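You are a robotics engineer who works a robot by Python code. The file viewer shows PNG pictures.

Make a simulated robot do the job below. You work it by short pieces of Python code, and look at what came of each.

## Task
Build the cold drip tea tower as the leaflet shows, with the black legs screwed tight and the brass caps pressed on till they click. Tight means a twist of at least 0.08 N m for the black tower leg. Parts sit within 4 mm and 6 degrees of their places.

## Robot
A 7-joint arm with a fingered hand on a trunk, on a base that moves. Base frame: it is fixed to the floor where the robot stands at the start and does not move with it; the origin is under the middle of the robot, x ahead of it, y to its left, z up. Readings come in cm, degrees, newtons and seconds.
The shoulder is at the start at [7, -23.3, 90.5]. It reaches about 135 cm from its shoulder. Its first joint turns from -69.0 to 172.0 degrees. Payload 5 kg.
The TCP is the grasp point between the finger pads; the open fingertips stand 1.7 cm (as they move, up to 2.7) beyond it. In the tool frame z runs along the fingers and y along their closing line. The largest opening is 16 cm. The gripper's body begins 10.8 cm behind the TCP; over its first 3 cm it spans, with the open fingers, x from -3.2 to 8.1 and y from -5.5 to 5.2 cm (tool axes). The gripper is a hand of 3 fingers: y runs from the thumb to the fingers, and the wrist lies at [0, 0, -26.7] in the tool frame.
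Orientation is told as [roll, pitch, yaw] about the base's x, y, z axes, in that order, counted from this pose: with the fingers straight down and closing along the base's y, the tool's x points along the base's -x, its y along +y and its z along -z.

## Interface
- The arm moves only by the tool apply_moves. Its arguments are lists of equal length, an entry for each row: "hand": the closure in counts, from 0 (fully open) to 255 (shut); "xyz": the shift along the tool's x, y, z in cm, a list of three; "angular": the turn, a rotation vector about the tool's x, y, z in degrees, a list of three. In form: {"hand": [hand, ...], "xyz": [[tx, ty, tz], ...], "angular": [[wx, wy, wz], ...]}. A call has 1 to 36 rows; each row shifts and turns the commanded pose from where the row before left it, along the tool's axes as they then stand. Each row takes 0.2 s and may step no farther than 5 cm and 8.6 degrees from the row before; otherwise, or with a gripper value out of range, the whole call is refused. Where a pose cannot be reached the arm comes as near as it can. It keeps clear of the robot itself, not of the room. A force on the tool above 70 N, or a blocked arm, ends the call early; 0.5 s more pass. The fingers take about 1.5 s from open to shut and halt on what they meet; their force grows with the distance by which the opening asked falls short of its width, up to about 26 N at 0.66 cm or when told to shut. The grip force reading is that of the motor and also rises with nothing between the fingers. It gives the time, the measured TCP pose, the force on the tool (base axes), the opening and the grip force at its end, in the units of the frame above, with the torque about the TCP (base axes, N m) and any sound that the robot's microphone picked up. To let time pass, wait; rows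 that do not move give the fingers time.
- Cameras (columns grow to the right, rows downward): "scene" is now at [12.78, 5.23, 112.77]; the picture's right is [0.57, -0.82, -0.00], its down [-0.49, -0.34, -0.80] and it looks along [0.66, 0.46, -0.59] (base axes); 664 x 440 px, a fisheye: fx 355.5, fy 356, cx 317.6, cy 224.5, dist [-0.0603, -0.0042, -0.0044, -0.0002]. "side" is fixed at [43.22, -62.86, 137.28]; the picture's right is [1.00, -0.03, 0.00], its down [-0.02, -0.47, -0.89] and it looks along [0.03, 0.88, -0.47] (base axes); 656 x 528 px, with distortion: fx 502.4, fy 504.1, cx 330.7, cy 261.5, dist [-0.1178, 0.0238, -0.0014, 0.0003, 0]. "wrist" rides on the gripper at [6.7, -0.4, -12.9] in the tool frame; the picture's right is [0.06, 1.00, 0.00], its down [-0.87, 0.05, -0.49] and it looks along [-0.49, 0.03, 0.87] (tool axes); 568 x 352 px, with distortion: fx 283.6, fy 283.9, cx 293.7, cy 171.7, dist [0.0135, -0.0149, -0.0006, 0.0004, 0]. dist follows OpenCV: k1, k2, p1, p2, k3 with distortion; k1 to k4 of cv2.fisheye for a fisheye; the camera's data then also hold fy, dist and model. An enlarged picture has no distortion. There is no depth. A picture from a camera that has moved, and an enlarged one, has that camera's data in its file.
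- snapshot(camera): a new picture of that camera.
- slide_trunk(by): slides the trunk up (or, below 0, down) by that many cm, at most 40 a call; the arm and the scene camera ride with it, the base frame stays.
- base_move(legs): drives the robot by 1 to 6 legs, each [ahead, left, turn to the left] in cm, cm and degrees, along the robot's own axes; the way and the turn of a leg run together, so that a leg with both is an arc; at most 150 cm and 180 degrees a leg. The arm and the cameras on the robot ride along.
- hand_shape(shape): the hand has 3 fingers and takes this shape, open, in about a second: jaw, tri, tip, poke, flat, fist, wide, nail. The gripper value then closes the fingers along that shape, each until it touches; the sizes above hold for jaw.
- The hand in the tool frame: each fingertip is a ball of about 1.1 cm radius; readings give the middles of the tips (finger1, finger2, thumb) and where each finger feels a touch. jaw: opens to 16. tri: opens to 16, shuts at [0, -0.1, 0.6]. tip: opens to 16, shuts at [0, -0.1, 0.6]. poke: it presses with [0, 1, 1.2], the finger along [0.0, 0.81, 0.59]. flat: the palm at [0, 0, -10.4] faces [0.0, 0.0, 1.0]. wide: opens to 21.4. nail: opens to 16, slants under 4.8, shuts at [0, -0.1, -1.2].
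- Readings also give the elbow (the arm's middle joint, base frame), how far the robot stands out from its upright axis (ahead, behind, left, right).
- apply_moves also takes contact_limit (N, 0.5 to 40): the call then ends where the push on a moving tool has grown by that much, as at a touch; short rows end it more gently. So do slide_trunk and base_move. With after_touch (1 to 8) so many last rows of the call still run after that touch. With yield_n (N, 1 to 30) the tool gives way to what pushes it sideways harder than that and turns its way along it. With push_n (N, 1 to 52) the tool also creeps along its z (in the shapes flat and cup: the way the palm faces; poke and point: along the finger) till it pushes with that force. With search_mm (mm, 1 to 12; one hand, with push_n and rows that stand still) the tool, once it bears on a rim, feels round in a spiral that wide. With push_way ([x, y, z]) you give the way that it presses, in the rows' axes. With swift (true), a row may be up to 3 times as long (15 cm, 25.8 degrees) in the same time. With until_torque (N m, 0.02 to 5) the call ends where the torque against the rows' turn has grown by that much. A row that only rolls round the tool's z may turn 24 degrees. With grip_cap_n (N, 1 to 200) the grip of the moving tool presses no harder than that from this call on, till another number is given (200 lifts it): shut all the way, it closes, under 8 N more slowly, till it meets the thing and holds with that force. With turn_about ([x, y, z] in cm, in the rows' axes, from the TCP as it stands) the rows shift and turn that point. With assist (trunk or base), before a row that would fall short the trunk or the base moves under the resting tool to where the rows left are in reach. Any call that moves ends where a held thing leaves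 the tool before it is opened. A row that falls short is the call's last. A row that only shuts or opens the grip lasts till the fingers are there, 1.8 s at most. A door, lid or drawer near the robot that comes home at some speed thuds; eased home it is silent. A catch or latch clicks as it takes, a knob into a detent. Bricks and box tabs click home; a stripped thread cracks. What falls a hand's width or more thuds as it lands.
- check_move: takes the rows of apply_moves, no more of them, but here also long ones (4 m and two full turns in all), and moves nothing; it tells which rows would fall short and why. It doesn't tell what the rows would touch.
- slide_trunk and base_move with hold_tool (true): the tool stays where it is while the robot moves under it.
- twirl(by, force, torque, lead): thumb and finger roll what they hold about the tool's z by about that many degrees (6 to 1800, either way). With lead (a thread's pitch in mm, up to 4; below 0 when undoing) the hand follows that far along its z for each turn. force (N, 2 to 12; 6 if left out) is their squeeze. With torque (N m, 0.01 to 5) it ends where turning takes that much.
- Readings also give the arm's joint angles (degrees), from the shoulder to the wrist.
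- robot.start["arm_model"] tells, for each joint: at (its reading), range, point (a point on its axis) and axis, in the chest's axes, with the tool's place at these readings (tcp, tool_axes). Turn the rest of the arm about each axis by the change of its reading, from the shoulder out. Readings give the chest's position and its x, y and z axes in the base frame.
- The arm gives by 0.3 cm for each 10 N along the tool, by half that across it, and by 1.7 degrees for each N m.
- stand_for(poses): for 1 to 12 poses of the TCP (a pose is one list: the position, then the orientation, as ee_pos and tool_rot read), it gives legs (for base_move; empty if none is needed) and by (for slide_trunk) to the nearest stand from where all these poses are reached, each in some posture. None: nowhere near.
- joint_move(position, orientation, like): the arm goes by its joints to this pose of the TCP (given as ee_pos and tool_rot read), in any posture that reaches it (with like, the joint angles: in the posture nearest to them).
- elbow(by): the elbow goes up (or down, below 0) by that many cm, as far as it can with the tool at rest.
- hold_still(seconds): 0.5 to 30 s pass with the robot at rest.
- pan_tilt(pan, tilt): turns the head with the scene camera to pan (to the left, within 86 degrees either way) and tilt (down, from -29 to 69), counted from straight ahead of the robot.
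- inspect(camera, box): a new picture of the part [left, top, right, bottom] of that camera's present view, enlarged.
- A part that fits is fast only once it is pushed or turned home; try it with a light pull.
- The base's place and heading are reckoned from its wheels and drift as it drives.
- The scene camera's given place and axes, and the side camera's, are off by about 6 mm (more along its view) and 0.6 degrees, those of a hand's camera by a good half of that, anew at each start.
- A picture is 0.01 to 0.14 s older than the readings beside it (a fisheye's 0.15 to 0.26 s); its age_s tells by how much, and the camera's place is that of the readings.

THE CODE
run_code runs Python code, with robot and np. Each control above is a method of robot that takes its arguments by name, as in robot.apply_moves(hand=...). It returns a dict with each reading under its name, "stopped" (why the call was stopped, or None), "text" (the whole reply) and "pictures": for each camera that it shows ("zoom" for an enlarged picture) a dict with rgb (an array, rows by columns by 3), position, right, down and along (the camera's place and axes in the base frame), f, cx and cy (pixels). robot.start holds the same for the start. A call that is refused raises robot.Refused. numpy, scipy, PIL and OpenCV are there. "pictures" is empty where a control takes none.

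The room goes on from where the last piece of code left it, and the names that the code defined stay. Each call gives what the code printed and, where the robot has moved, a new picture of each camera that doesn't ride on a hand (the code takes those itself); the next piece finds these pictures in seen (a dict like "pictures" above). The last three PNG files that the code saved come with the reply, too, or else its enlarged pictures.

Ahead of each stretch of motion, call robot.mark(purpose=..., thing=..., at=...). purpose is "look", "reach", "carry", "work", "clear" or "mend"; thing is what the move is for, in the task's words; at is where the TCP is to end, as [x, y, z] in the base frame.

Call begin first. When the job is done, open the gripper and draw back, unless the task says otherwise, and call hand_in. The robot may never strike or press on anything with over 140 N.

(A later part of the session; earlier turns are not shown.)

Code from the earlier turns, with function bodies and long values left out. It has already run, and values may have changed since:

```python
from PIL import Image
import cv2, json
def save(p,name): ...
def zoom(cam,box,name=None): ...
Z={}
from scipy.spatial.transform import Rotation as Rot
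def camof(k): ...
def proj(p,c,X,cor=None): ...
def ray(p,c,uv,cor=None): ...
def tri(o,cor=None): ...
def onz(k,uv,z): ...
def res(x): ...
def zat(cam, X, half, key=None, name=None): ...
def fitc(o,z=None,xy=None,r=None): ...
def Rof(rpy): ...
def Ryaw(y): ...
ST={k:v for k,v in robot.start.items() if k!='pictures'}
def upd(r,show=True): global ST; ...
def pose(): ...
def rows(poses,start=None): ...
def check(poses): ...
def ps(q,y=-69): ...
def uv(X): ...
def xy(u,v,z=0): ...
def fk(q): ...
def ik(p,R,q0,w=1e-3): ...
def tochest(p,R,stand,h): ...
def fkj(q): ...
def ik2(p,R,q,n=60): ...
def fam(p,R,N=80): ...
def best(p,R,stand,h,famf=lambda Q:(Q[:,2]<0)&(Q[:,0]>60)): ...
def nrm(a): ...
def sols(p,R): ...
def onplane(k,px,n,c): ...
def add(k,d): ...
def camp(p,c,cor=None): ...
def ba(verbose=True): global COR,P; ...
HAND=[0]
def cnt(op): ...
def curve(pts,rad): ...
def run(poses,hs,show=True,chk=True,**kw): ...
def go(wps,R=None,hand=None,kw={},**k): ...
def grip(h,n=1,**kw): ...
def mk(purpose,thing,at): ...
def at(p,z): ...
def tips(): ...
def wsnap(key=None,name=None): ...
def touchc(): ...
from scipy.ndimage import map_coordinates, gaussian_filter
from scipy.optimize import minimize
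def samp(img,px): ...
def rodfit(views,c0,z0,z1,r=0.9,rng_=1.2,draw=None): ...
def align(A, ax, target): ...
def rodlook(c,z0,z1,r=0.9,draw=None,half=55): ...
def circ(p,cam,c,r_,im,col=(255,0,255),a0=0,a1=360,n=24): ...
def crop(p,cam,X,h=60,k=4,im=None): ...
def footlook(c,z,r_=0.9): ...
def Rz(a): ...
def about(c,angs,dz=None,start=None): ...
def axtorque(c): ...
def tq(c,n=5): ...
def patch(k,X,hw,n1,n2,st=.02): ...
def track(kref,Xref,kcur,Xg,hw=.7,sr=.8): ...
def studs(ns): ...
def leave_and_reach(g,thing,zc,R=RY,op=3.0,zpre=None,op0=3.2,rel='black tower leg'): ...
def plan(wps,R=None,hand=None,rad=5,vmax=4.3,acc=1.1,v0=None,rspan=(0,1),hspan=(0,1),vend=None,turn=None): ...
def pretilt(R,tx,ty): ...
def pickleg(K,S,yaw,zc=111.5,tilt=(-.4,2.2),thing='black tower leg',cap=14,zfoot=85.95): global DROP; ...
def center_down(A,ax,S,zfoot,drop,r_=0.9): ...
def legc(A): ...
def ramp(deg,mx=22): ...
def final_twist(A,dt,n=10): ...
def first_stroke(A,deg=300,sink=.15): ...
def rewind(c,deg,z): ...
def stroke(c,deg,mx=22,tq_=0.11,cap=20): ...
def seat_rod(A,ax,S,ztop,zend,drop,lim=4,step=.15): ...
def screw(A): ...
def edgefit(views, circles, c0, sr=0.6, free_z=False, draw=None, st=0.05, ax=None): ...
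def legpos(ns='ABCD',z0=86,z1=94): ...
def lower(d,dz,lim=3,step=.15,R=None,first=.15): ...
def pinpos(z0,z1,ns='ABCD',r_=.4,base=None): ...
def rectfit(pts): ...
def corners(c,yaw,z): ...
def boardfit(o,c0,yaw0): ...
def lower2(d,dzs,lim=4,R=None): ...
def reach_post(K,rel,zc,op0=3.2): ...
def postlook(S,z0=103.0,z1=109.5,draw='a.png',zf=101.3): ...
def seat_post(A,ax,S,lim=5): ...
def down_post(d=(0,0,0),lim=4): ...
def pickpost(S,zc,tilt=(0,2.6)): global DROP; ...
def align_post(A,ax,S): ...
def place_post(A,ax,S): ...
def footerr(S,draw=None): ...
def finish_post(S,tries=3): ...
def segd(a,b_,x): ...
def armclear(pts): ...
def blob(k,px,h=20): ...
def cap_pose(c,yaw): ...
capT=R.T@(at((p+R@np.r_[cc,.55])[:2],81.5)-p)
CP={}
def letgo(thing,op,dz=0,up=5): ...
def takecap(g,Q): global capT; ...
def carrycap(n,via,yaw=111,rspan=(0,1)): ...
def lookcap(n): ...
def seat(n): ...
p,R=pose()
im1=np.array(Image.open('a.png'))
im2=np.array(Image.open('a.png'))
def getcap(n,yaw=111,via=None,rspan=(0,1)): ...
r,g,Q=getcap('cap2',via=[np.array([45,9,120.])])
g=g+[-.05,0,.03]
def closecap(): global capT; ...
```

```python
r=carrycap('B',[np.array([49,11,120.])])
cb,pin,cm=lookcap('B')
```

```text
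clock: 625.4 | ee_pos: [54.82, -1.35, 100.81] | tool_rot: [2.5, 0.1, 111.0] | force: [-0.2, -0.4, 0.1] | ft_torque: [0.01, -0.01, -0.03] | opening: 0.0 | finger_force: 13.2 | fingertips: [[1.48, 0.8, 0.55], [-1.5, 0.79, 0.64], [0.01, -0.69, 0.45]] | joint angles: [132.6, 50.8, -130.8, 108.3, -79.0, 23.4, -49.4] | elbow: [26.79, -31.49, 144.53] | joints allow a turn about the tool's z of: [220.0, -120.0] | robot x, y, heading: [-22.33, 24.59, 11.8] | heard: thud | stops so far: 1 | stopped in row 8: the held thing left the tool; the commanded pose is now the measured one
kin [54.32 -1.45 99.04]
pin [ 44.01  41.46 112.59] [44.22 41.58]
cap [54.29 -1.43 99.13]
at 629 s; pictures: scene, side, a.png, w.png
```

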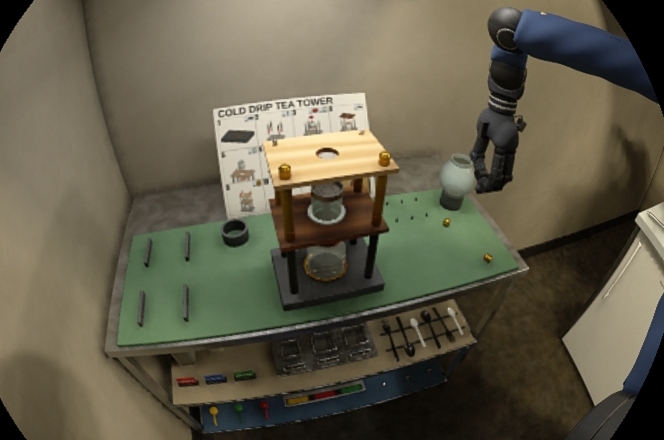

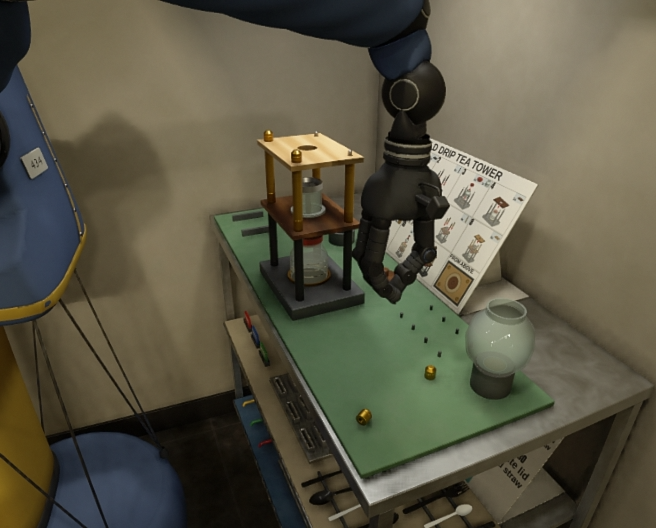

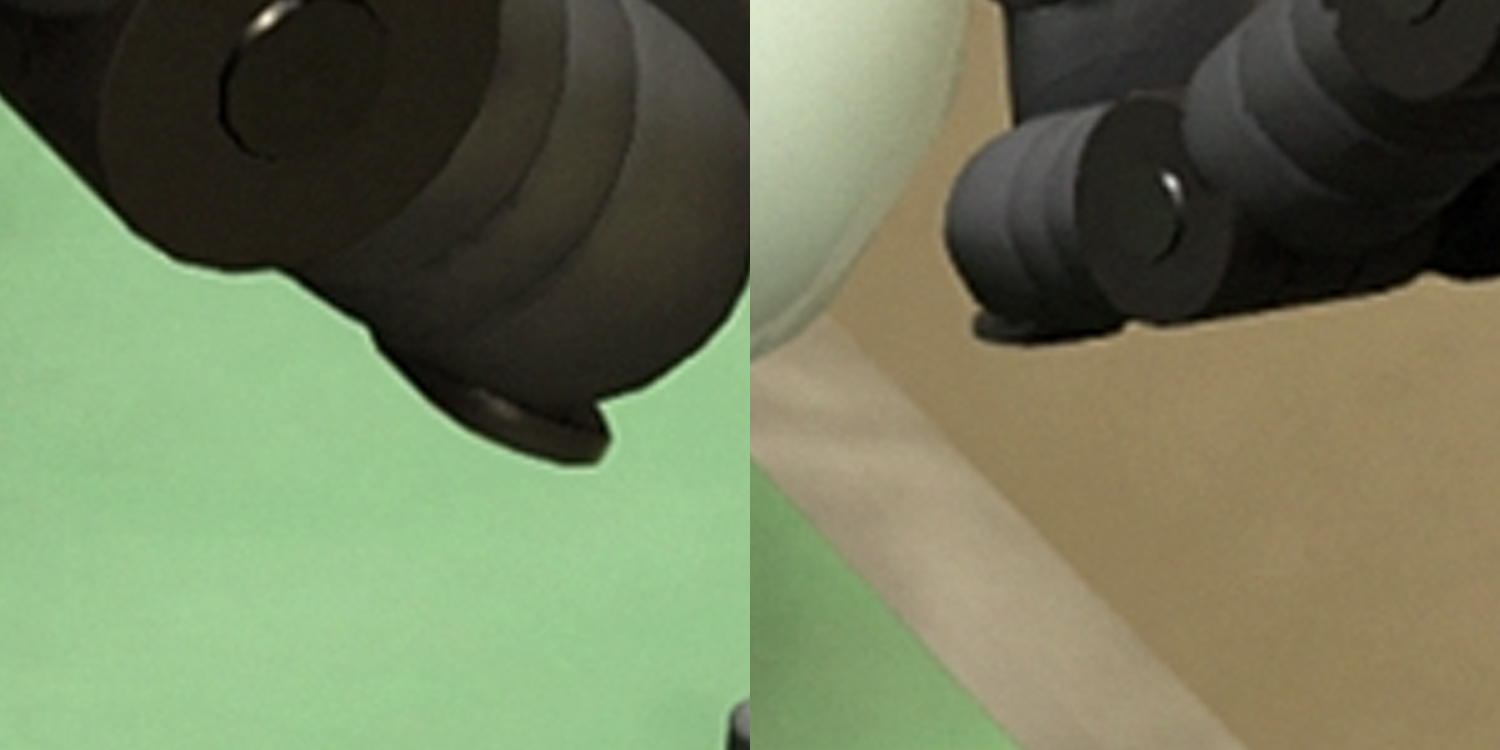

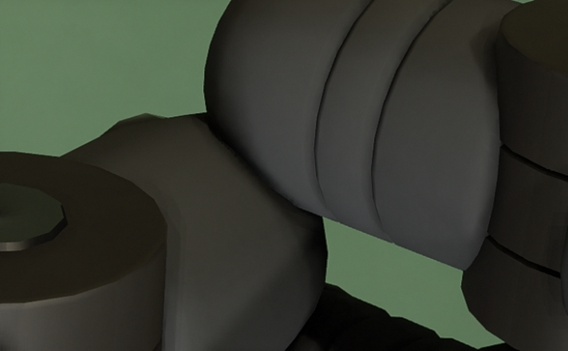

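```python
Z['d0']=seen['side'];Z['s0']=seen['scene']
X=tri({'d0':(364,416),'s0':(488,258)});print(X,uv(X))
zat('side',X,55,'dR');zat('scene',X,55,'sR')
Image.fromarray(np.concatenate([crop(Z['dR'],'side',X,75,5,np.clip(Z['dR']['rgb']*1.6,0,255).astype(np.uint8)),crop(Z['sR'],'scene',X,75,5,np.clip(Z['sR']['rgb']*1.6,0,255).astype(np.uint8))],1)).save('a.png')
wsnap('w0','w.png');save(Z['dR'],'d.png')
```

```text
[50.93 -7.74 82.4 ] [ 44.77 -25.48  82.4 ]
at 633 s; pictures: a.png, w.png, d.png
```

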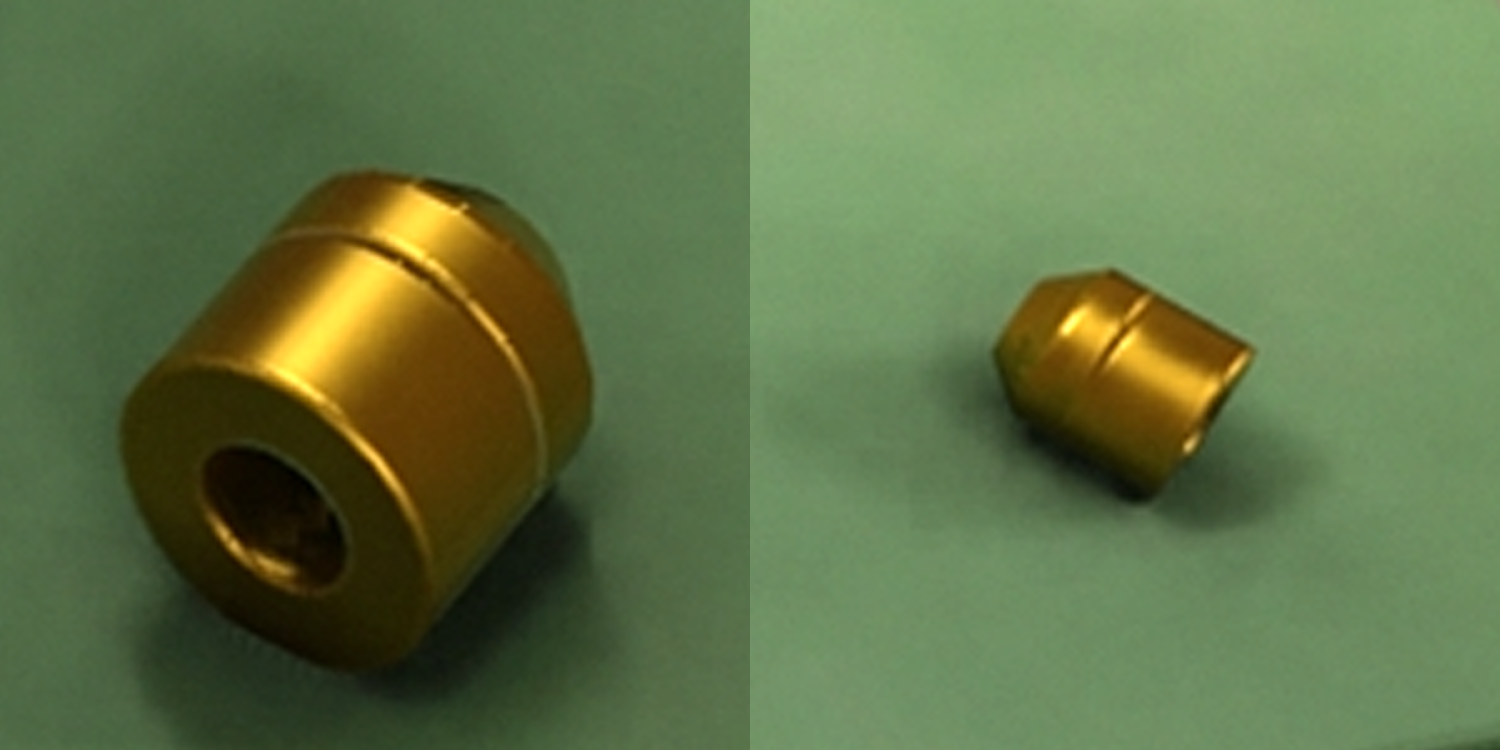

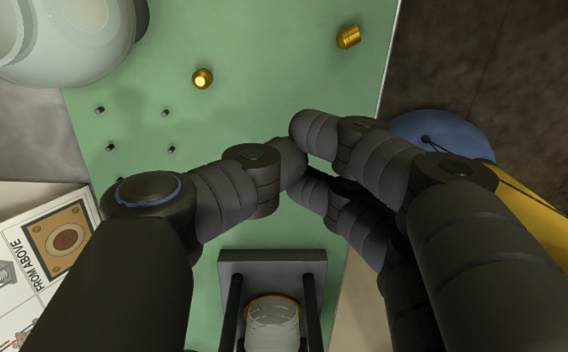

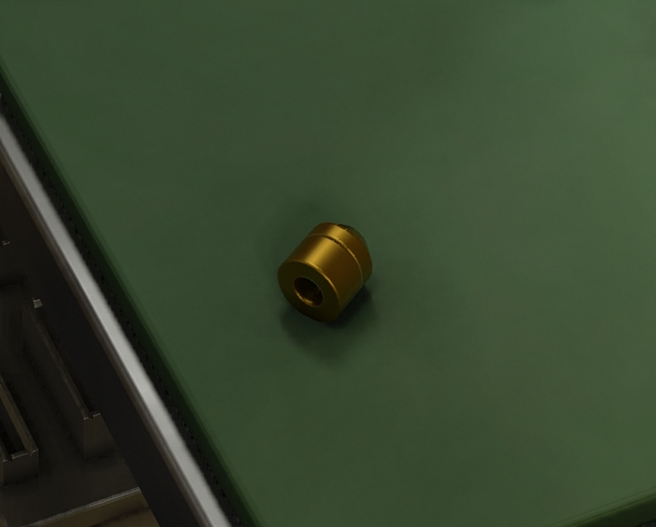

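```python
zat('wrist',X,48,'wR')
def capfit(views,x0,draw='a.png',fix=()):
    # x = [rim centre x,y,z, heading deg, elevation deg]; silhouette + rim edges
    Gs=[]
    for k in views:
        img=gaussian_filter(np.sqrt(Z[k]['rgb'].astype(float)),(1.2,1.2,0));Gs.append(np.sqrt(np.sqrt((np.gradient(img,axis=1)**2+np.gradient(img,axis=0)**2).sum(-1))))
    def model(x):
        h,e=np.radians(x[3:5]);a=np.array([np.cos(h)*np.cos(e),np.sin(h)*np.cos(e),np.sin(e)]);b=np.array([-np.sin(h),np.cos(h),0]);c=np.cross(a,b);t=np.linspace(0,2*np.pi,48,endpoint=False)
        return np.concatenate([x[:3]+s*a+r*(np.cos(t)[:,None]*b+np.sin(t)[:,None]*c) for s,r in((0,.95),(1.45,.95),(2.0,.48))])
    def hull(k,x):
        px=proj(Z[k],camof(k),model(x)).astype(np.float32);h=cv2.convexHull(px)[:,0];h=np.r_[h,h[:1]];L=np.r_[0,np.cumsum(np.linalg.norm(np.diff(h,axis=0),axis=1))];s=np.linspace(0,L[-1],120,endpoint=False);return np.c_[np.interp(s,L,h[:,0]),np.interp(s,L,h[:,1])]
    sc=lambda x:-sum(samp(G[...,None],hull(k,x)).mean() for k,G in zip(views,Gs))
    best=None;rs=np.random.RandomState(0);fr=[i for i in range(5) if i not in fix];sg=np.array([.12,.12,.1,6,6])
    def full(y): x=np.array(x0,float);x[fr]=y;return x
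    for i in range(14):
        y=np.array(x0,float)[fr]+rs.randn(len(fr))*sg[fr]*(i>0);o=minimize(lambda y:sc(full(y)),y,method='Nelder-Mead',options=dict(initial_simplex=y+np.r_[np.zeros((1,len(fr))),np.diag(sg[fr])],xatol=.01,fatol=1e-4))
        if best is None or o.fun<best.fun:best=o
    x=full(best.x);ims=[]
    for k in views:
        im=np.clip(Z[k]['rgb']*1.5,0,255).astype(np.uint8).copy()
        for u,v in hull(k,x)[::3]: im[int(round(v)),int(round(u))]=(255,0,255)
        ims.append(crop(Z[k],camof(k),model(x).mean(0),70,4,im))
    Image.fromarray(np.concatenate(ims,1)).save(draw);return x
x0=np.r_[X[:2]-.9*np.array([.55,.83]),82.45,56,0]
xl=capfit(['dR','sR','wR'],x0,fix=(4,));print(xl)
xw=capfit(['wR'],np.r_[xl[:2],82.45,xl[3],0],draw='b.png',fix=(2,4));print(xw)
print([uv(onz('dR',q,81.5)) for q in((30,135),(150,345),(245,500))])
```

```text
Traceback (most recent call last):
  File "code136", line 16, in <lambda>
    y=np.array(x0,float)[fr]+rs.randn(len(fr))*sg[fr]*(i>0);o=minimize(lambda y:sc(full(y)),y,method='Nelder-Mead',options=dict(initial_simplex=y+np.r_[np.zeros((1,len(fr))),np.diag(sg[fr])],xatol=.01,fatol=1e-4))
                                                                                ~~^^^^^^^^^
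  File "code136", line 12, in <lambda>
    sc=lambda x:-sum(samp(G[...,None],hull(k,x)).mean() for k,G in zip(views,Gs))
                 ~~~^^^^^^^^^^^^^^^^^^^^^^^^^^^^^^^^^^^^^^^^^^^^^^^^^^^^^^^^^^^^^
  File "code136", line 12, in <genexpr>
    sc=lambda x:-sum(samp(G[...,None],hull(k,x)).mean() for k,G in zip(views,Gs))
                     ~~~~^^^^^^^^^^^^^^^^^^^^^^^
  File "code36", line 4, in samp
    def samp(img,px): return np.stack([map_coordinates(img[...,c],[px[...,1],px[...,0]],order=1,mode='nearest') for c in range(3)],-1)
                                                       ~~~^^^^^^^
IndexError: index 1 is out of bounds for axis 2 with size 1
at 635 s; pictures: 778_zoom.png
```

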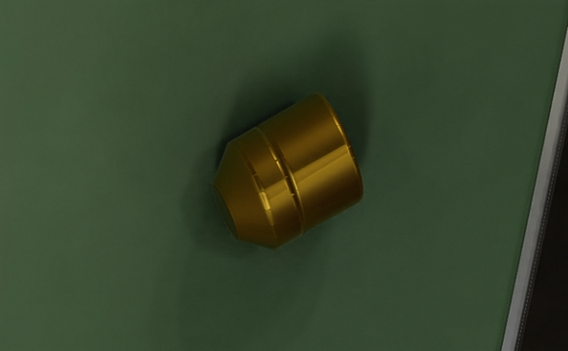

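```python
_samp=samp
def samp(img,px): return np.stack([map_coordinates(img[...,c],[px[...,1],px[...,0]],order=1,mode='nearest') for c in range(img.shape[-1])],-1)
xl=capfit(['dR','sR','wR'],x0,fix=(4,));print(xl)
xw=capfit(['wR'],np.r_[xl[:2],82.45,xl[3],0],draw='b.png',fix=(2,4));print(xw)
print([uv(onz('dR',q,81.5)) for q in((30,135),(150,345),(245,500))],uv(xl[:3]))
```

```text
[50.39 -8.5  82.24 53.35  0.  ]
[50.44 -8.5  82.45 53.46  0.  ]
[array([ 39.7 , -17.19,  81.5 ]), array([ 39.77, -25.49,  81.5 ]), array([ 39.95, -30.82,  81.5 ])] [ 44.   -26.    82.24]
at 635 s; pictures: a.png, b.png
```

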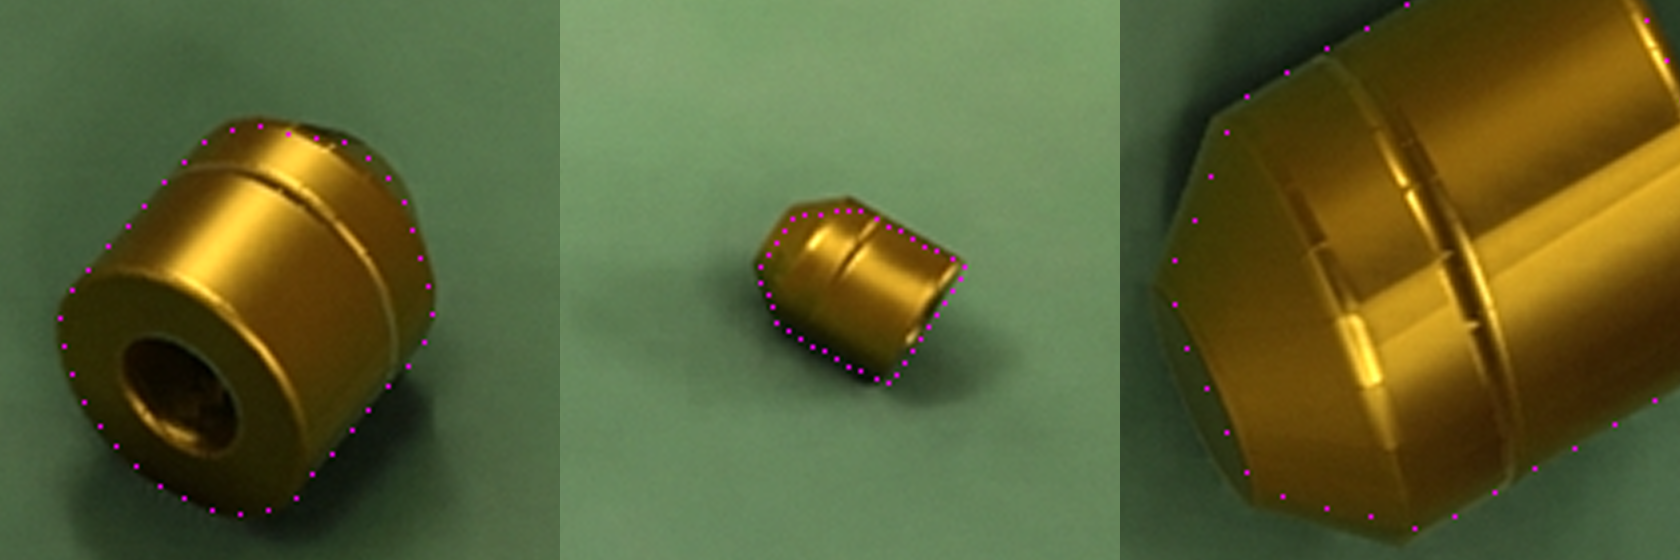

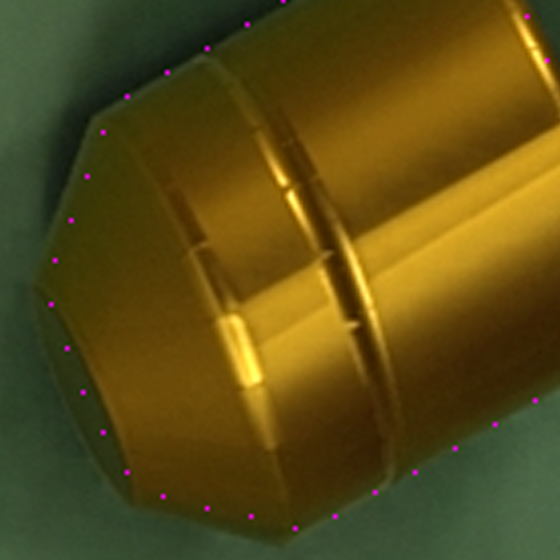

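```python
hd=np.radians(53.5);S_=np.array([np.cos(hd),np.sin(hd),0]);rim=np.array([50.44,-8.5,0])
Qm=pretilt(Ryaw(143.5),0,3.0)
fb=rim+.45*S_+[0,0,83.75]
g=fb-Qm@np.array([0,4.1,.6]);print(g)
mk('mend','brass cap',g)
r=go([g+[0,0,6],g+[0,0,1.6]],Qm,cnt(6),rad=5,vmax=3,rspan=(0,.85),hspan=(0,.6))
T=tips();print(T,T[:2].mean(0)-fb)
wsnap('w0','w.png');zat('wrist',rim+[0,0,83],70,'wR');xw=capfit(['wR'],np.r_[rim[:2],82.4,53.5,0],draw='b.png',fix=(2,4));print(xw)
zat('side',rim+[0,0,84],55,'dR','d.png')
```

```text
[53.16 -4.82 84.13]
clock: 638.4 | ee_pos: [53.15, -4.68, 85.9] | tool_rot: [3.4, 0.1, 143.5] | force: [0.6, -1.2, 0.5] | ft_torque: [-0.01, -0.02, 0.0] | opening: 6.0 | finger_force: 0.0 | fingertips: [[1.52, 4.07, 0.65], [-1.4, 4.13, 0.61], [0.02, -4.18, 0.46]] | joint angles: [121.8, 55.2, -133.3, 111.2, -72.0, 10.6, -81.1] | elbow: [28.56, -33.78, 136.71] | joints allow a turn about the tool's z of: [250.0, -90.0] | robot x, y, heading: [-22.34, 24.6, 11.7] | stops so far: 1
[[51.93 -8.88 85.5 ]
 [49.55 -7.19 85.53]
 [55.63 -1.36 85.19]] [0.03 0.1  1.76]
[50.35 -8.41 82.4  54.07  0.  ]
at 638 s; pictures: scene, side, w.png, b.png, d.png
```

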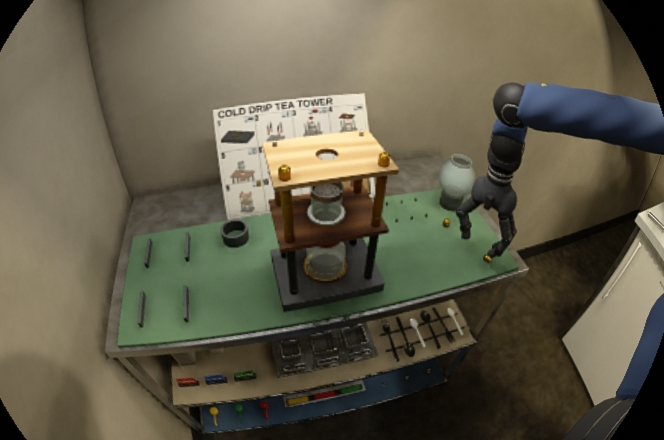

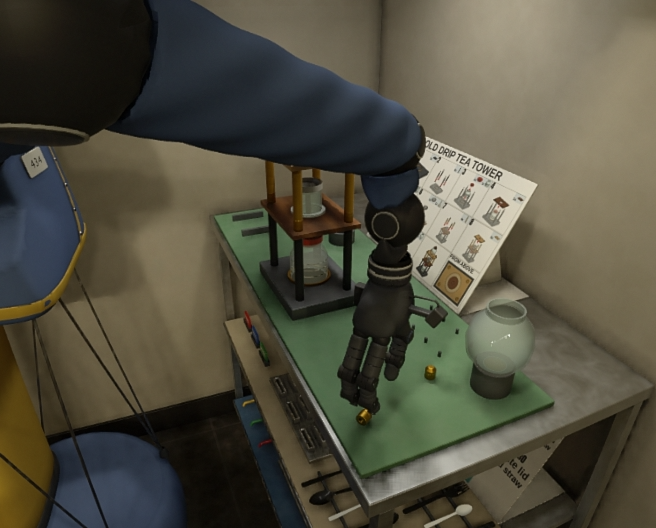

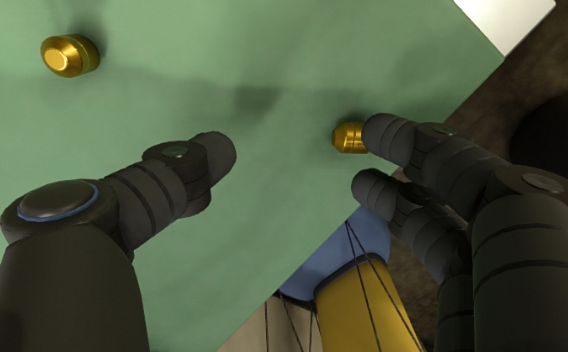

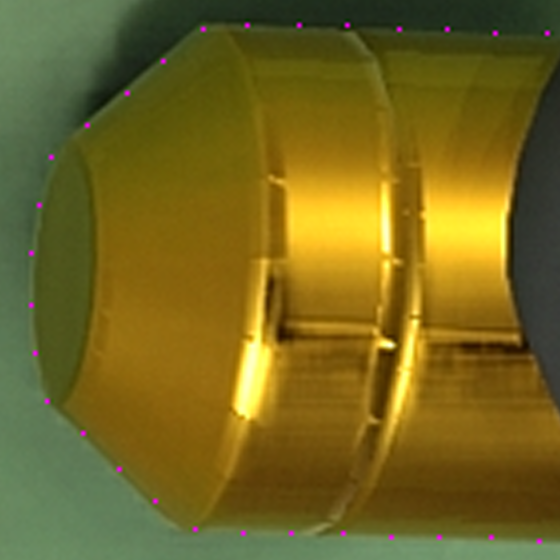

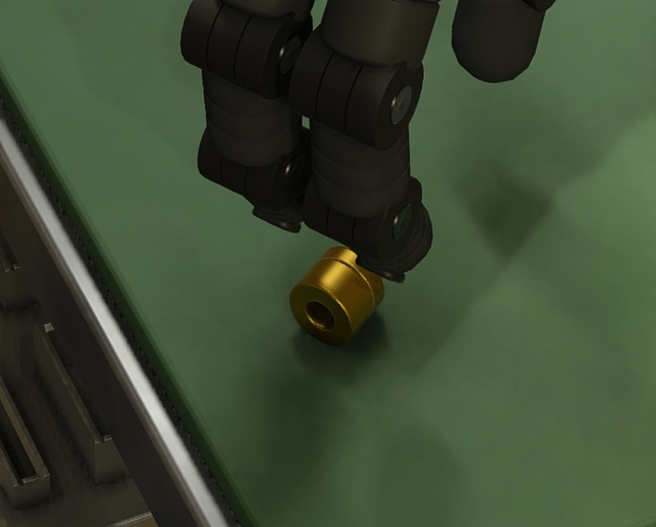

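```python
r=lower2([-.12,-.03],[.5,1.0,1.3,1.45,1.55,1.65,1.73,1.81,1.89,1.97,2.05,2.13,2.2],lim=2.0)
T=tips();print(T)
p,R=pose()
if 'touch' in ST: print([None if t is None else p+R@np.array(t) for t in ST['touch']])
zat('wrist',rim+[0,0,83],70,'wR','w.png');zat('side',rim+[0,0,83],55,'dR','d.png')
```

```text
clock: 641.3 | ee_pos: [52.91, -4.93, 83.86] | tool_rot: [3.3, 0.1, 143.5] | force: [-0.5, 0.4, 1.3] | ft_torque: [-0.05, 0.02, -0.01] | opening: 6.02 | finger_force: 0.1 | fingertips: [[1.52, 4.07, 0.65], [-1.4, 4.13, 0.61], [0.02, -4.18, 0.46]] | touch: [-, [-0.94, 3.95, 1.64], -] | joint angles: [119.8, 55.3, -133.4, 111.0, -70.7, 9.1, -81.0] | elbow: [28.52, -34.05, 135.71] | joints allow a turn about the tool's z of: [250.0, -90.0] | robot x, y, heading: [-22.34, 24.6, 11.7] | stops so far: 1
[[51.69 -9.13 83.45]
 [49.31 -7.44 83.49]
 [55.39 -1.61 83.16]]
[None, array([49.75, -7.62, 82.45]), None]
at 641 s; pictures: scene, side, w.png, d.png
```

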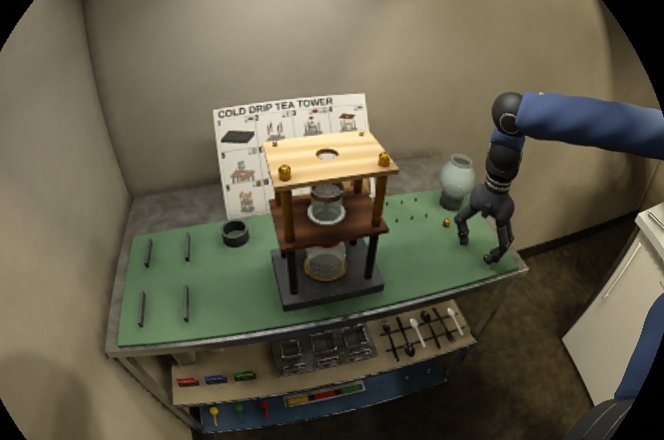

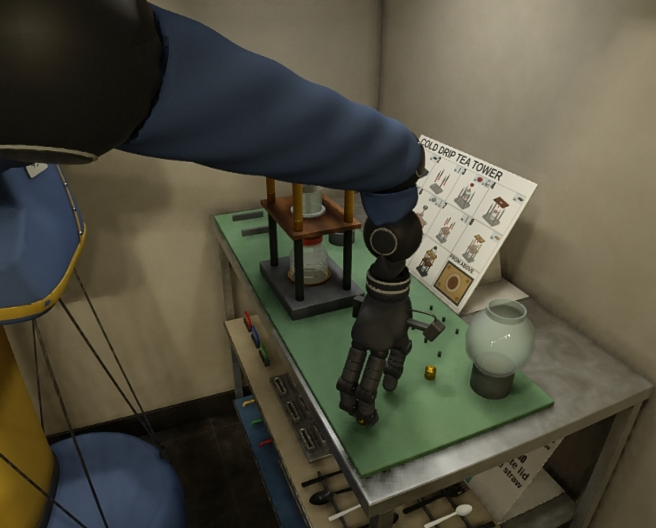

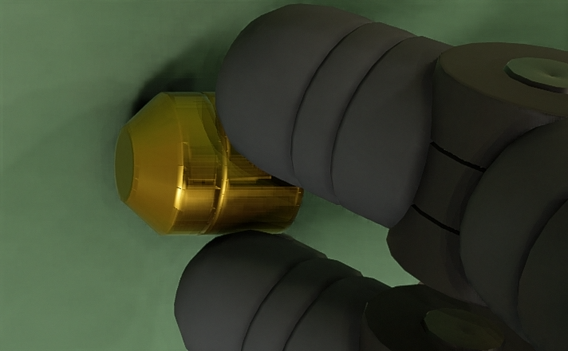

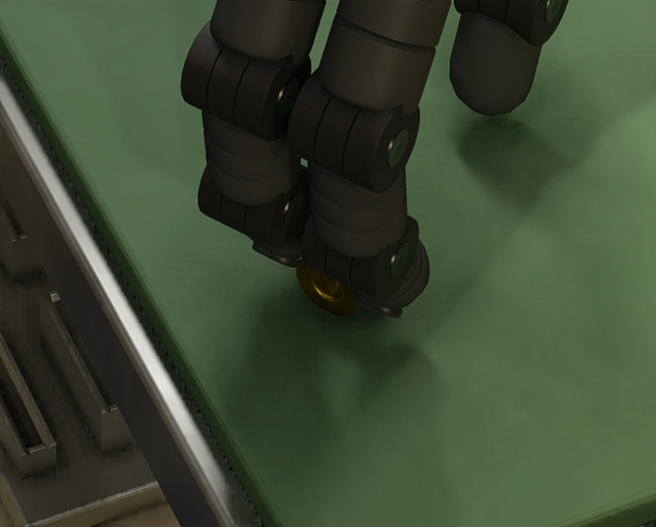

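```python
xw=capfit(['wR'],np.r_[50.33,-8.44,82.3,53.5,0],draw='b.png',fix=(2,3,4));print(xw)
p,R=pose();print('rim in tool',R.T@(xw[:3]-p))
zat('scene',rim+[0,0,83],55,'sR')
Image.fromarray(np.concatenate([crop(Z['dR'],'side',rim+[0,0,82.6],75,5,np.clip(Z['dR']['rgb']*2.6,0,255).astype(np.uint8)),crop(Z['sR'],'scene',rim+[0,0,82.6],75,5,np.clip(Z['sR']['rgb']*2.0,0,255).astype(np.uint8))],1)).save('a.png')
```

```text
[50.31 -8.4  82.3  53.5   0.  ]
rim in tool [-0.03  4.24  1.81]
at 641 s; pictures: b.png, a.png
```

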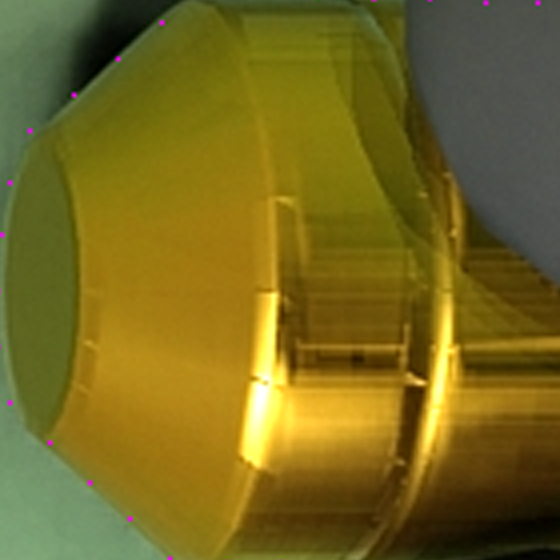

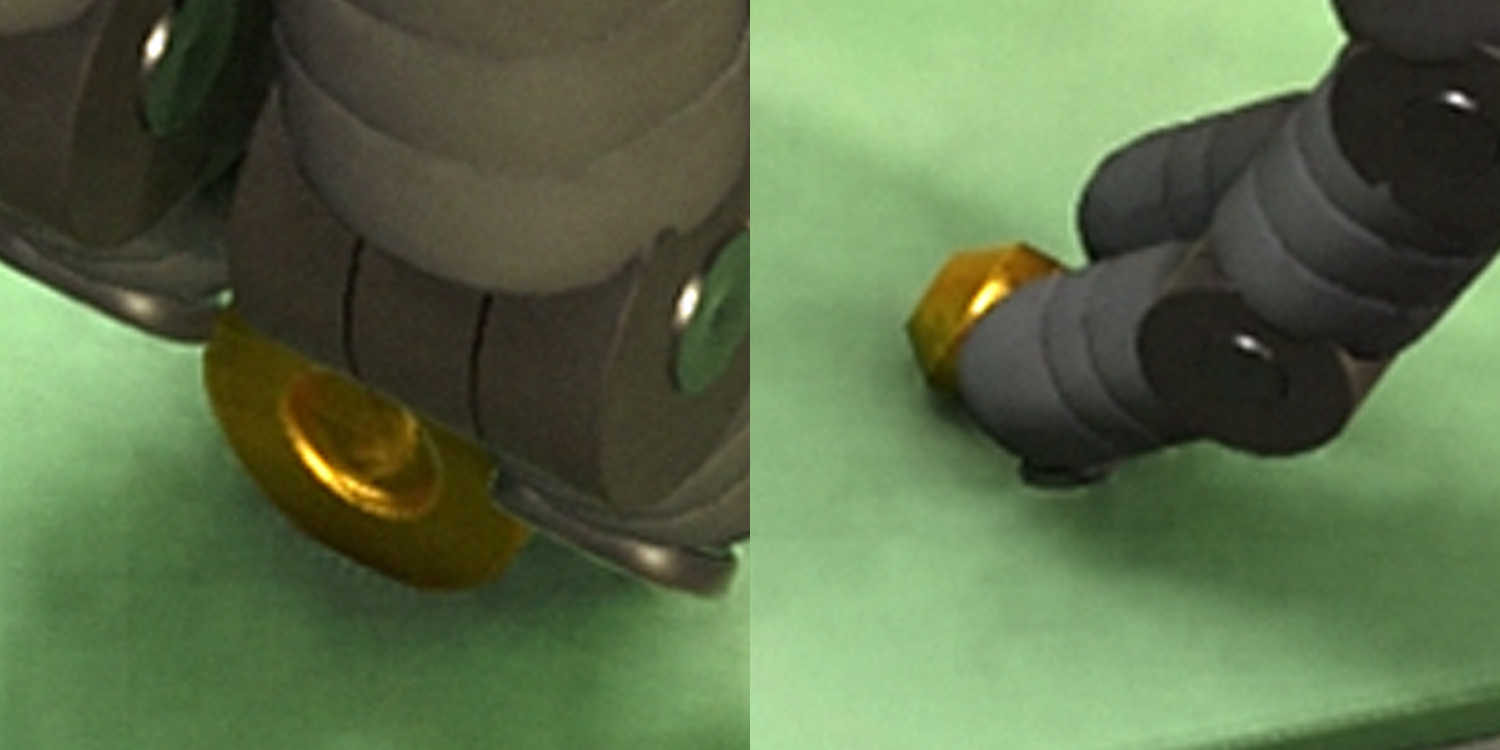

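```python
p,R=pose()
r=run([(p-S_*d,R) for d in(.04,.1,.2,.3,.4,.5,.6,.7)],[HAND[0]]*8,push_n=2.5)
def lookroll(x0):
    T=tips();print(T);p,R=pose()
    if 'touch' in ST: print([None if t is None else p+R@np.array(t) for t in ST['touch']])
    c=rim+[0,0,82.6]
    zat('wrist',c,70,'wR','w.png');zat('side',c,55,'dR');zat('scene',c,55,'sR')
    Image.fromarray(np.concatenate([crop(Z['dR'],'side',c,75,5,np.clip(Z['dR']['rgb']*2.6,0,255).astype(np.uint8)),crop(Z['sR'],'scene',c,75,5,np.clip(Z['sR']['rgb']*2.0,0,255).astype(np.uint8))],1)).save('a.png')
lookroll(0)
```

```text
clock: 643.2 | ee_pos: [52.52, -5.34, 83.6] | tool_rot: [3.4, 0.1, 143.5] | force: [0.3, -0.3, 1.1] | ft_torque: [-0.08, 0.07, 0.0] | opening: 5.99 | finger_force: 0.0 | fingertips: [[1.47, 4.08, 0.73], [-1.45, 4.06, 0.58], [0.02, -4.18, 0.46]] | touch: [[0.89, 3.89, 1.29], [-0.85, 3.72, 1.24], -] | joint angles: [119.9, 56.0, -133.6, 111.4, -70.9, 8.7, -81.4] | elbow: [28.15, -34.37, 135.44] | joints allow a turn about the tool's z of: [250.0, -90.0] | robot x, y, heading: [-22.33, 24.6, 11.7] | stops so far: 1
[[51.25 -9.52 83.12]
 [48.92 -7.76 83.26]
 [55.   -2.02 82.89]]
[array([50.88, -9.05, 82.54]), array([49.59, -7.88, 82.58]), None]
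at 643 s; pictures: scene, side, w.png, a.png
```

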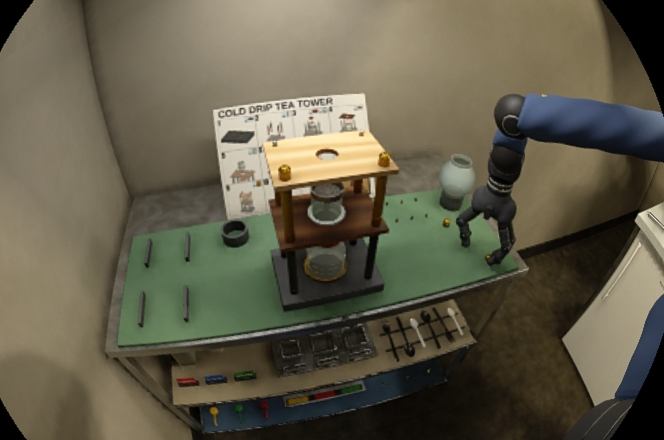

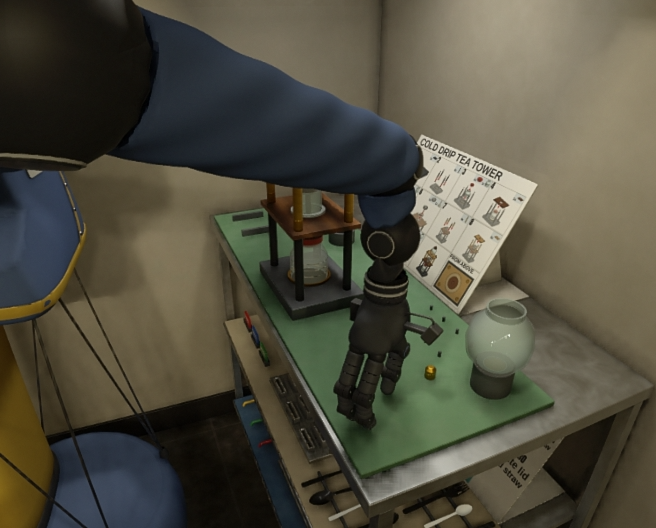

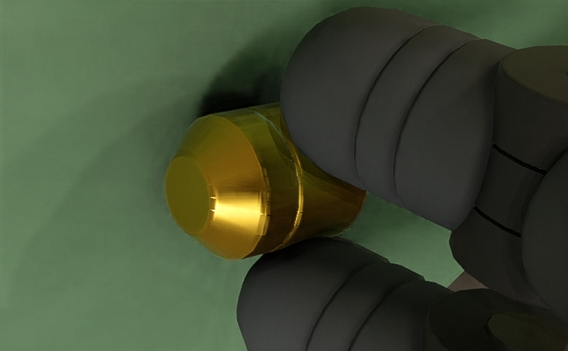

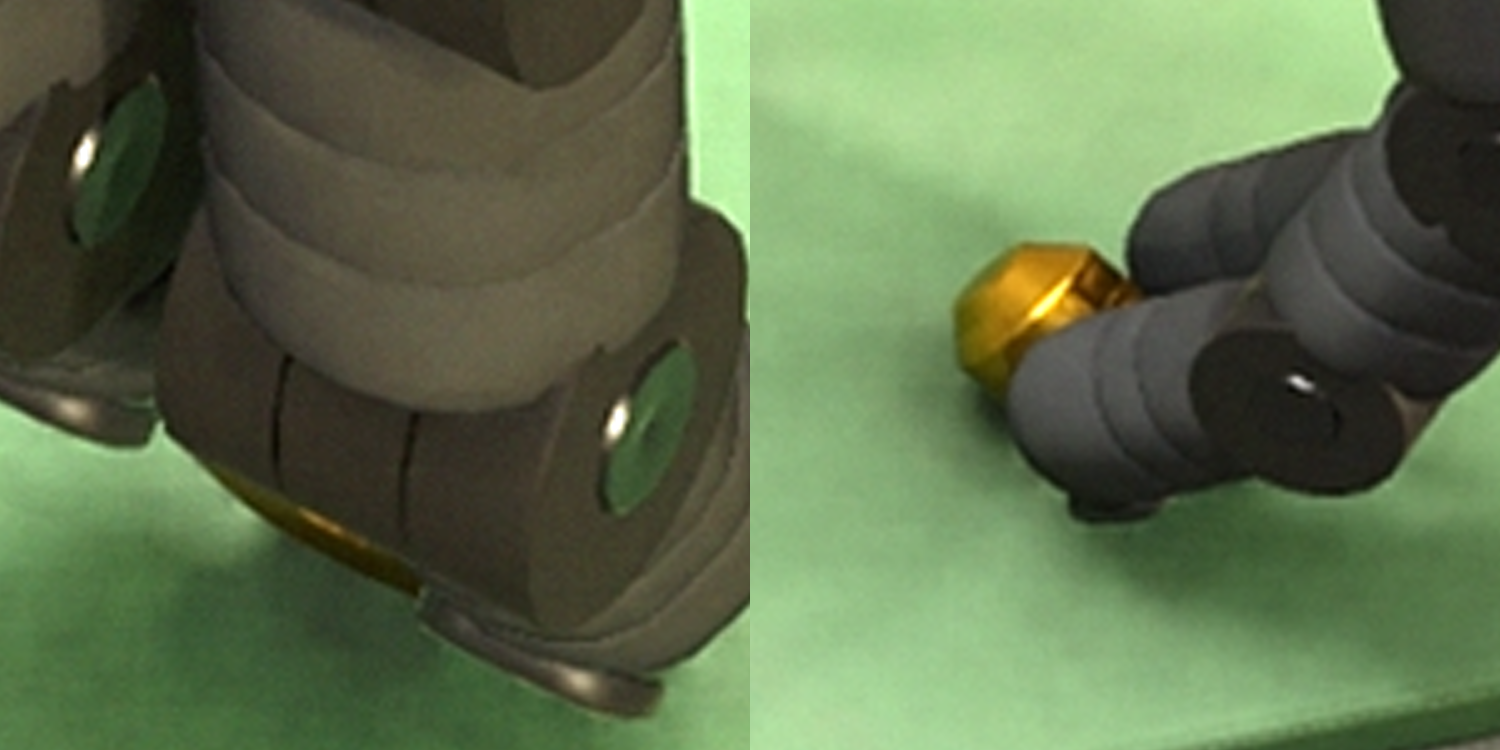

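```python
p,R=pose();fbT=np.array([0,4.07,.62]);f0=p+R@fbT
R1=pretilt(Ryaw(143.5),0,0.5);rv=Rot.from_matrix(R1@R.T).as_rotvec()
ps=[]
for i,d in enumerate((.08,.18,.3,.42,.54,.66,.78,.88)):
    Q_=Rot.from_rotvec(rv*min(1,(i+1)/6)).as_matrix()@R;ps.append((f0-S_*d-Q_@fbT,Q_))
r=run(ps,[HAND[0]]*8,push_n=2.0)
lookroll(0)
```

```text
clock: 645.2 | ee_pos: [51.99, -6.23, 83.35] | tool_rot: [0.6, 0.3, 143.6] | force: [-0.6, 0.0, 0.2] | ft_torque: [0.03, 0.01, -0.03] | opening: 6.04 | finger_force: 0.1 | fingertips: [[1.54, 4.18, 0.57], [-1.52, 4.1, 0.63], [0.02, -4.18, 0.46]] | joint angles: [120.6, 59.2, -133.4, 113.1, -69.7, 7.0, -82.3] | elbow: [26.29, -37.05, 134.64] | joints allow a turn about the tool's z of: [250.0, -90.0] | robot x, y, heading: [-22.34, 24.6, 11.7] | stops so far: 1
[[ 50.75 -10.51  82.83]
 [ 48.33  -8.64  82.76]
 [ 54.49  -2.88  82.85]]
at 645 s; pictures: scene, side, w.png, a.png
```

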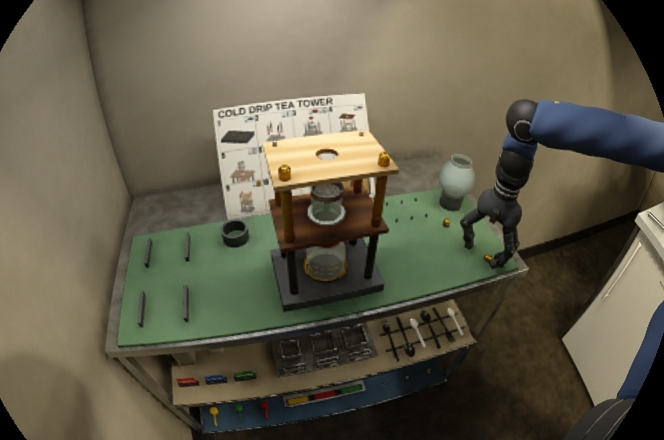

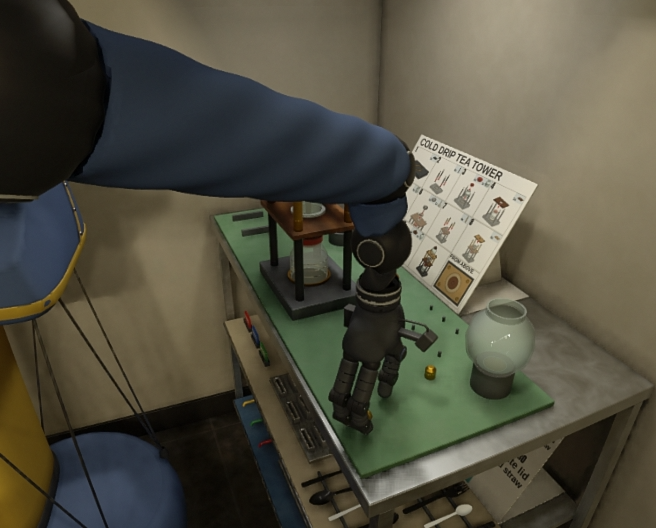

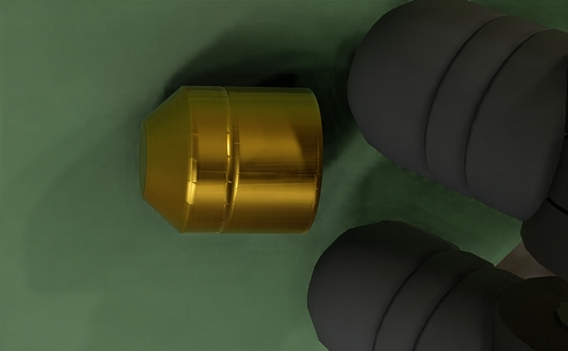

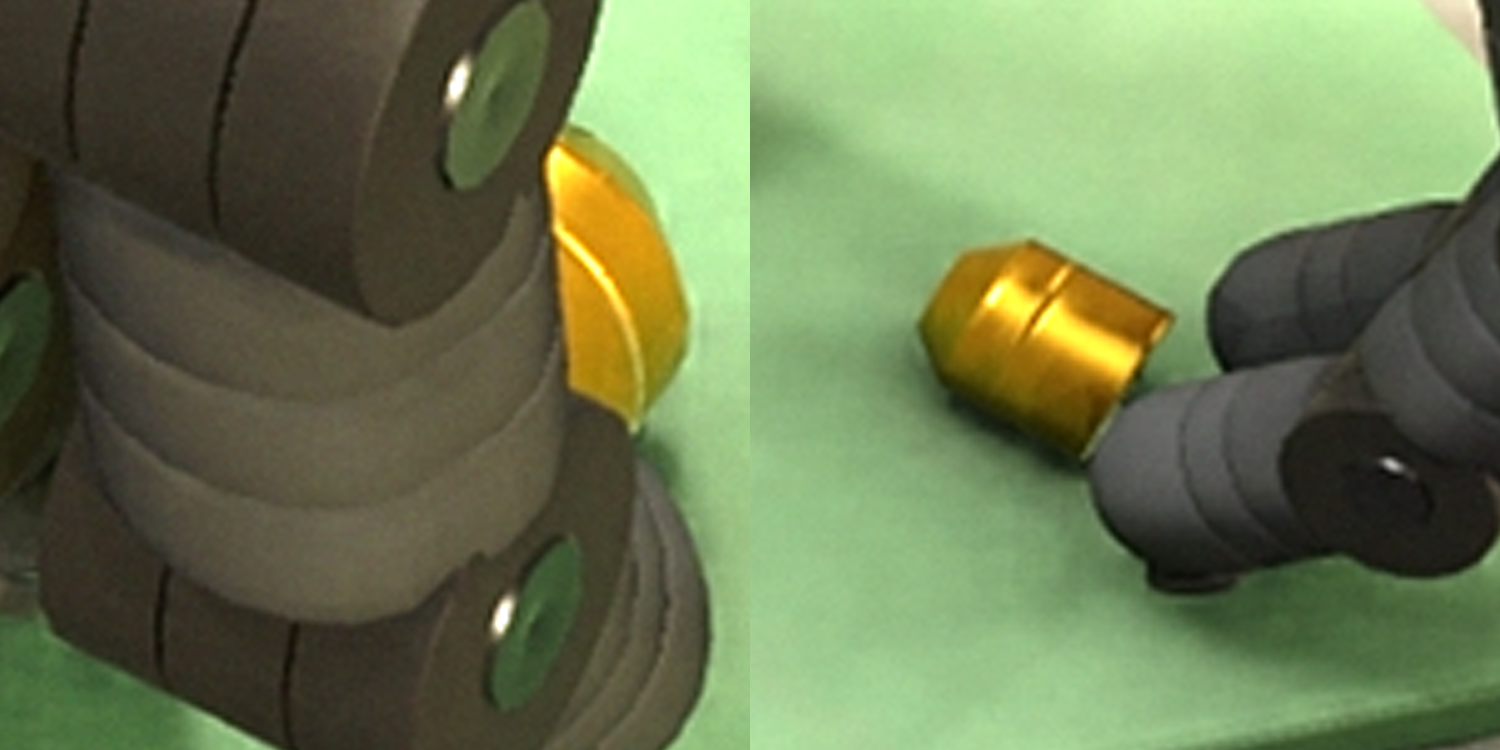

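```python
xw=capfit(['wR'],np.r_[50.5,-8.25,82.3,53.5,0],draw='b.png',fix=(2,4));print(xw)
p,R=pose();print('rim in tool',R.T@(xw[:3]-p))
# rim edge seen directly
print(onz('wR',(316,90),82.3),onz('wR',(311,234),82.3),onz('wR',(323,150),83.25))
```

```text
[50.34 -8.8  82.3  55.66  0.  ]
rim in tool [0.2  3.04 1.08]
[51.15 -9.37 82.3 ] [49.33 -8.38 82.3 ] [50.86 -9.12 83.25]
at 645 s; pictures: b.png
```

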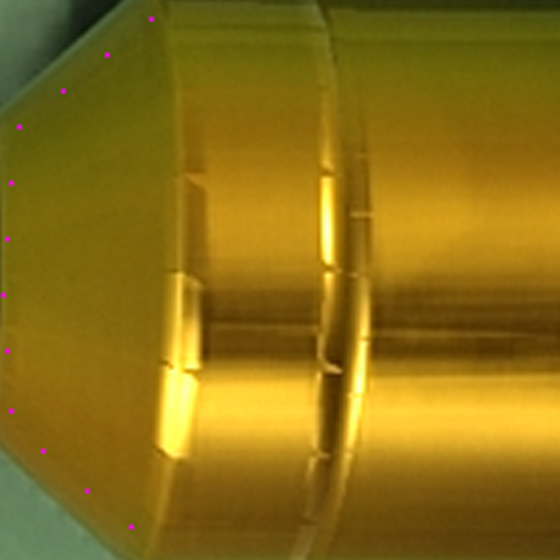

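```python
hd=np.radians(56);S_=np.array([np.cos(hd),np.sin(hd),0]);rim=np.array([50.31,-8.83,0])
Qm=pretilt(Ryaw(146),0,0.5);fbT=np.array([0.01,4.13,.6])
g=rim+.65*S_+[0,0,83.3]-Qm@fbT
mk('mend','brass cap',g);p,R=pose()
r=go([p+[0,0,1.4],g+[0,0,.9],g+[0,0,.35]],Qm,rad=.6,vmax=.9)
p,R=pose();print('rim in tool',R.T@(at(rim,82.3)-p))
r=lower2([0,0],[.1,.2,.3,.38,.46,.54,.62,.7],lim=3)
lookroll(0)
```

```text
clock: 646.2 | ee_pos: [53.06, -5.0, 84.28] | tool_rot: [0.4, -0.3, 145.9] | force: [-0.5, -0.2, 1.4] | ft_torque: [-0.03, 0.07, -0.05] | opening: 6.06 | finger_force: 0.0 | fingertips: [[1.54, 4.18, 0.57], [-1.52, 4.1, 0.63], [0.02, -4.18, 0.46]] | touch: [-, [-0.87, 4.12, 1.9], -] | joint angles: [120.3, 57.8, -132.3, 111.9, -69.8, 8.6, -84.3] | elbow: [27.37, -35.86, 135.07] | joints allow a turn about the tool's z of: [260.0, -90.0] | robot x, y, heading: [-22.34, 24.6, 11.7] | stops so far: 1
rim in tool [-0.12  4.7   2.01]
clock: 647.4 | ee_pos: [52.93, -4.89, 84.18] | tool_rot: [0.2, -0.3, 145.8] | force: [0.0, 0.0, -0.2] | ft_torque: [0.01, -0.02, 0.02] | opening: 6.03 | finger_force: 0.0 | fingertips: [[1.54, 4.18, 0.57], [-1.57, 4.07, 0.67], [0.02, -4.18, 0.46]] | joint angles: [120.2, 57.8, -132.3, 112.0, -69.8, 8.5, -84.2] | elbow: [27.37, -35.86, 135.07] | joints allow a turn about the tool's z of: [260.0, -90.0] | robot x, y, heading: [-22.33, 24.6, 11.7] | stops so far: 1 | stopped in row 3: the force on the tool changed by as much as was asked; the commanded pose now lies on the row's line, as far along as the tool got
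[[51.85 -9.21 83.62]
 [49.34 -7.37 83.53]
 [55.29 -1.44 83.71]]
at 647 s; pictures: scene, side, w.png, a.png
```

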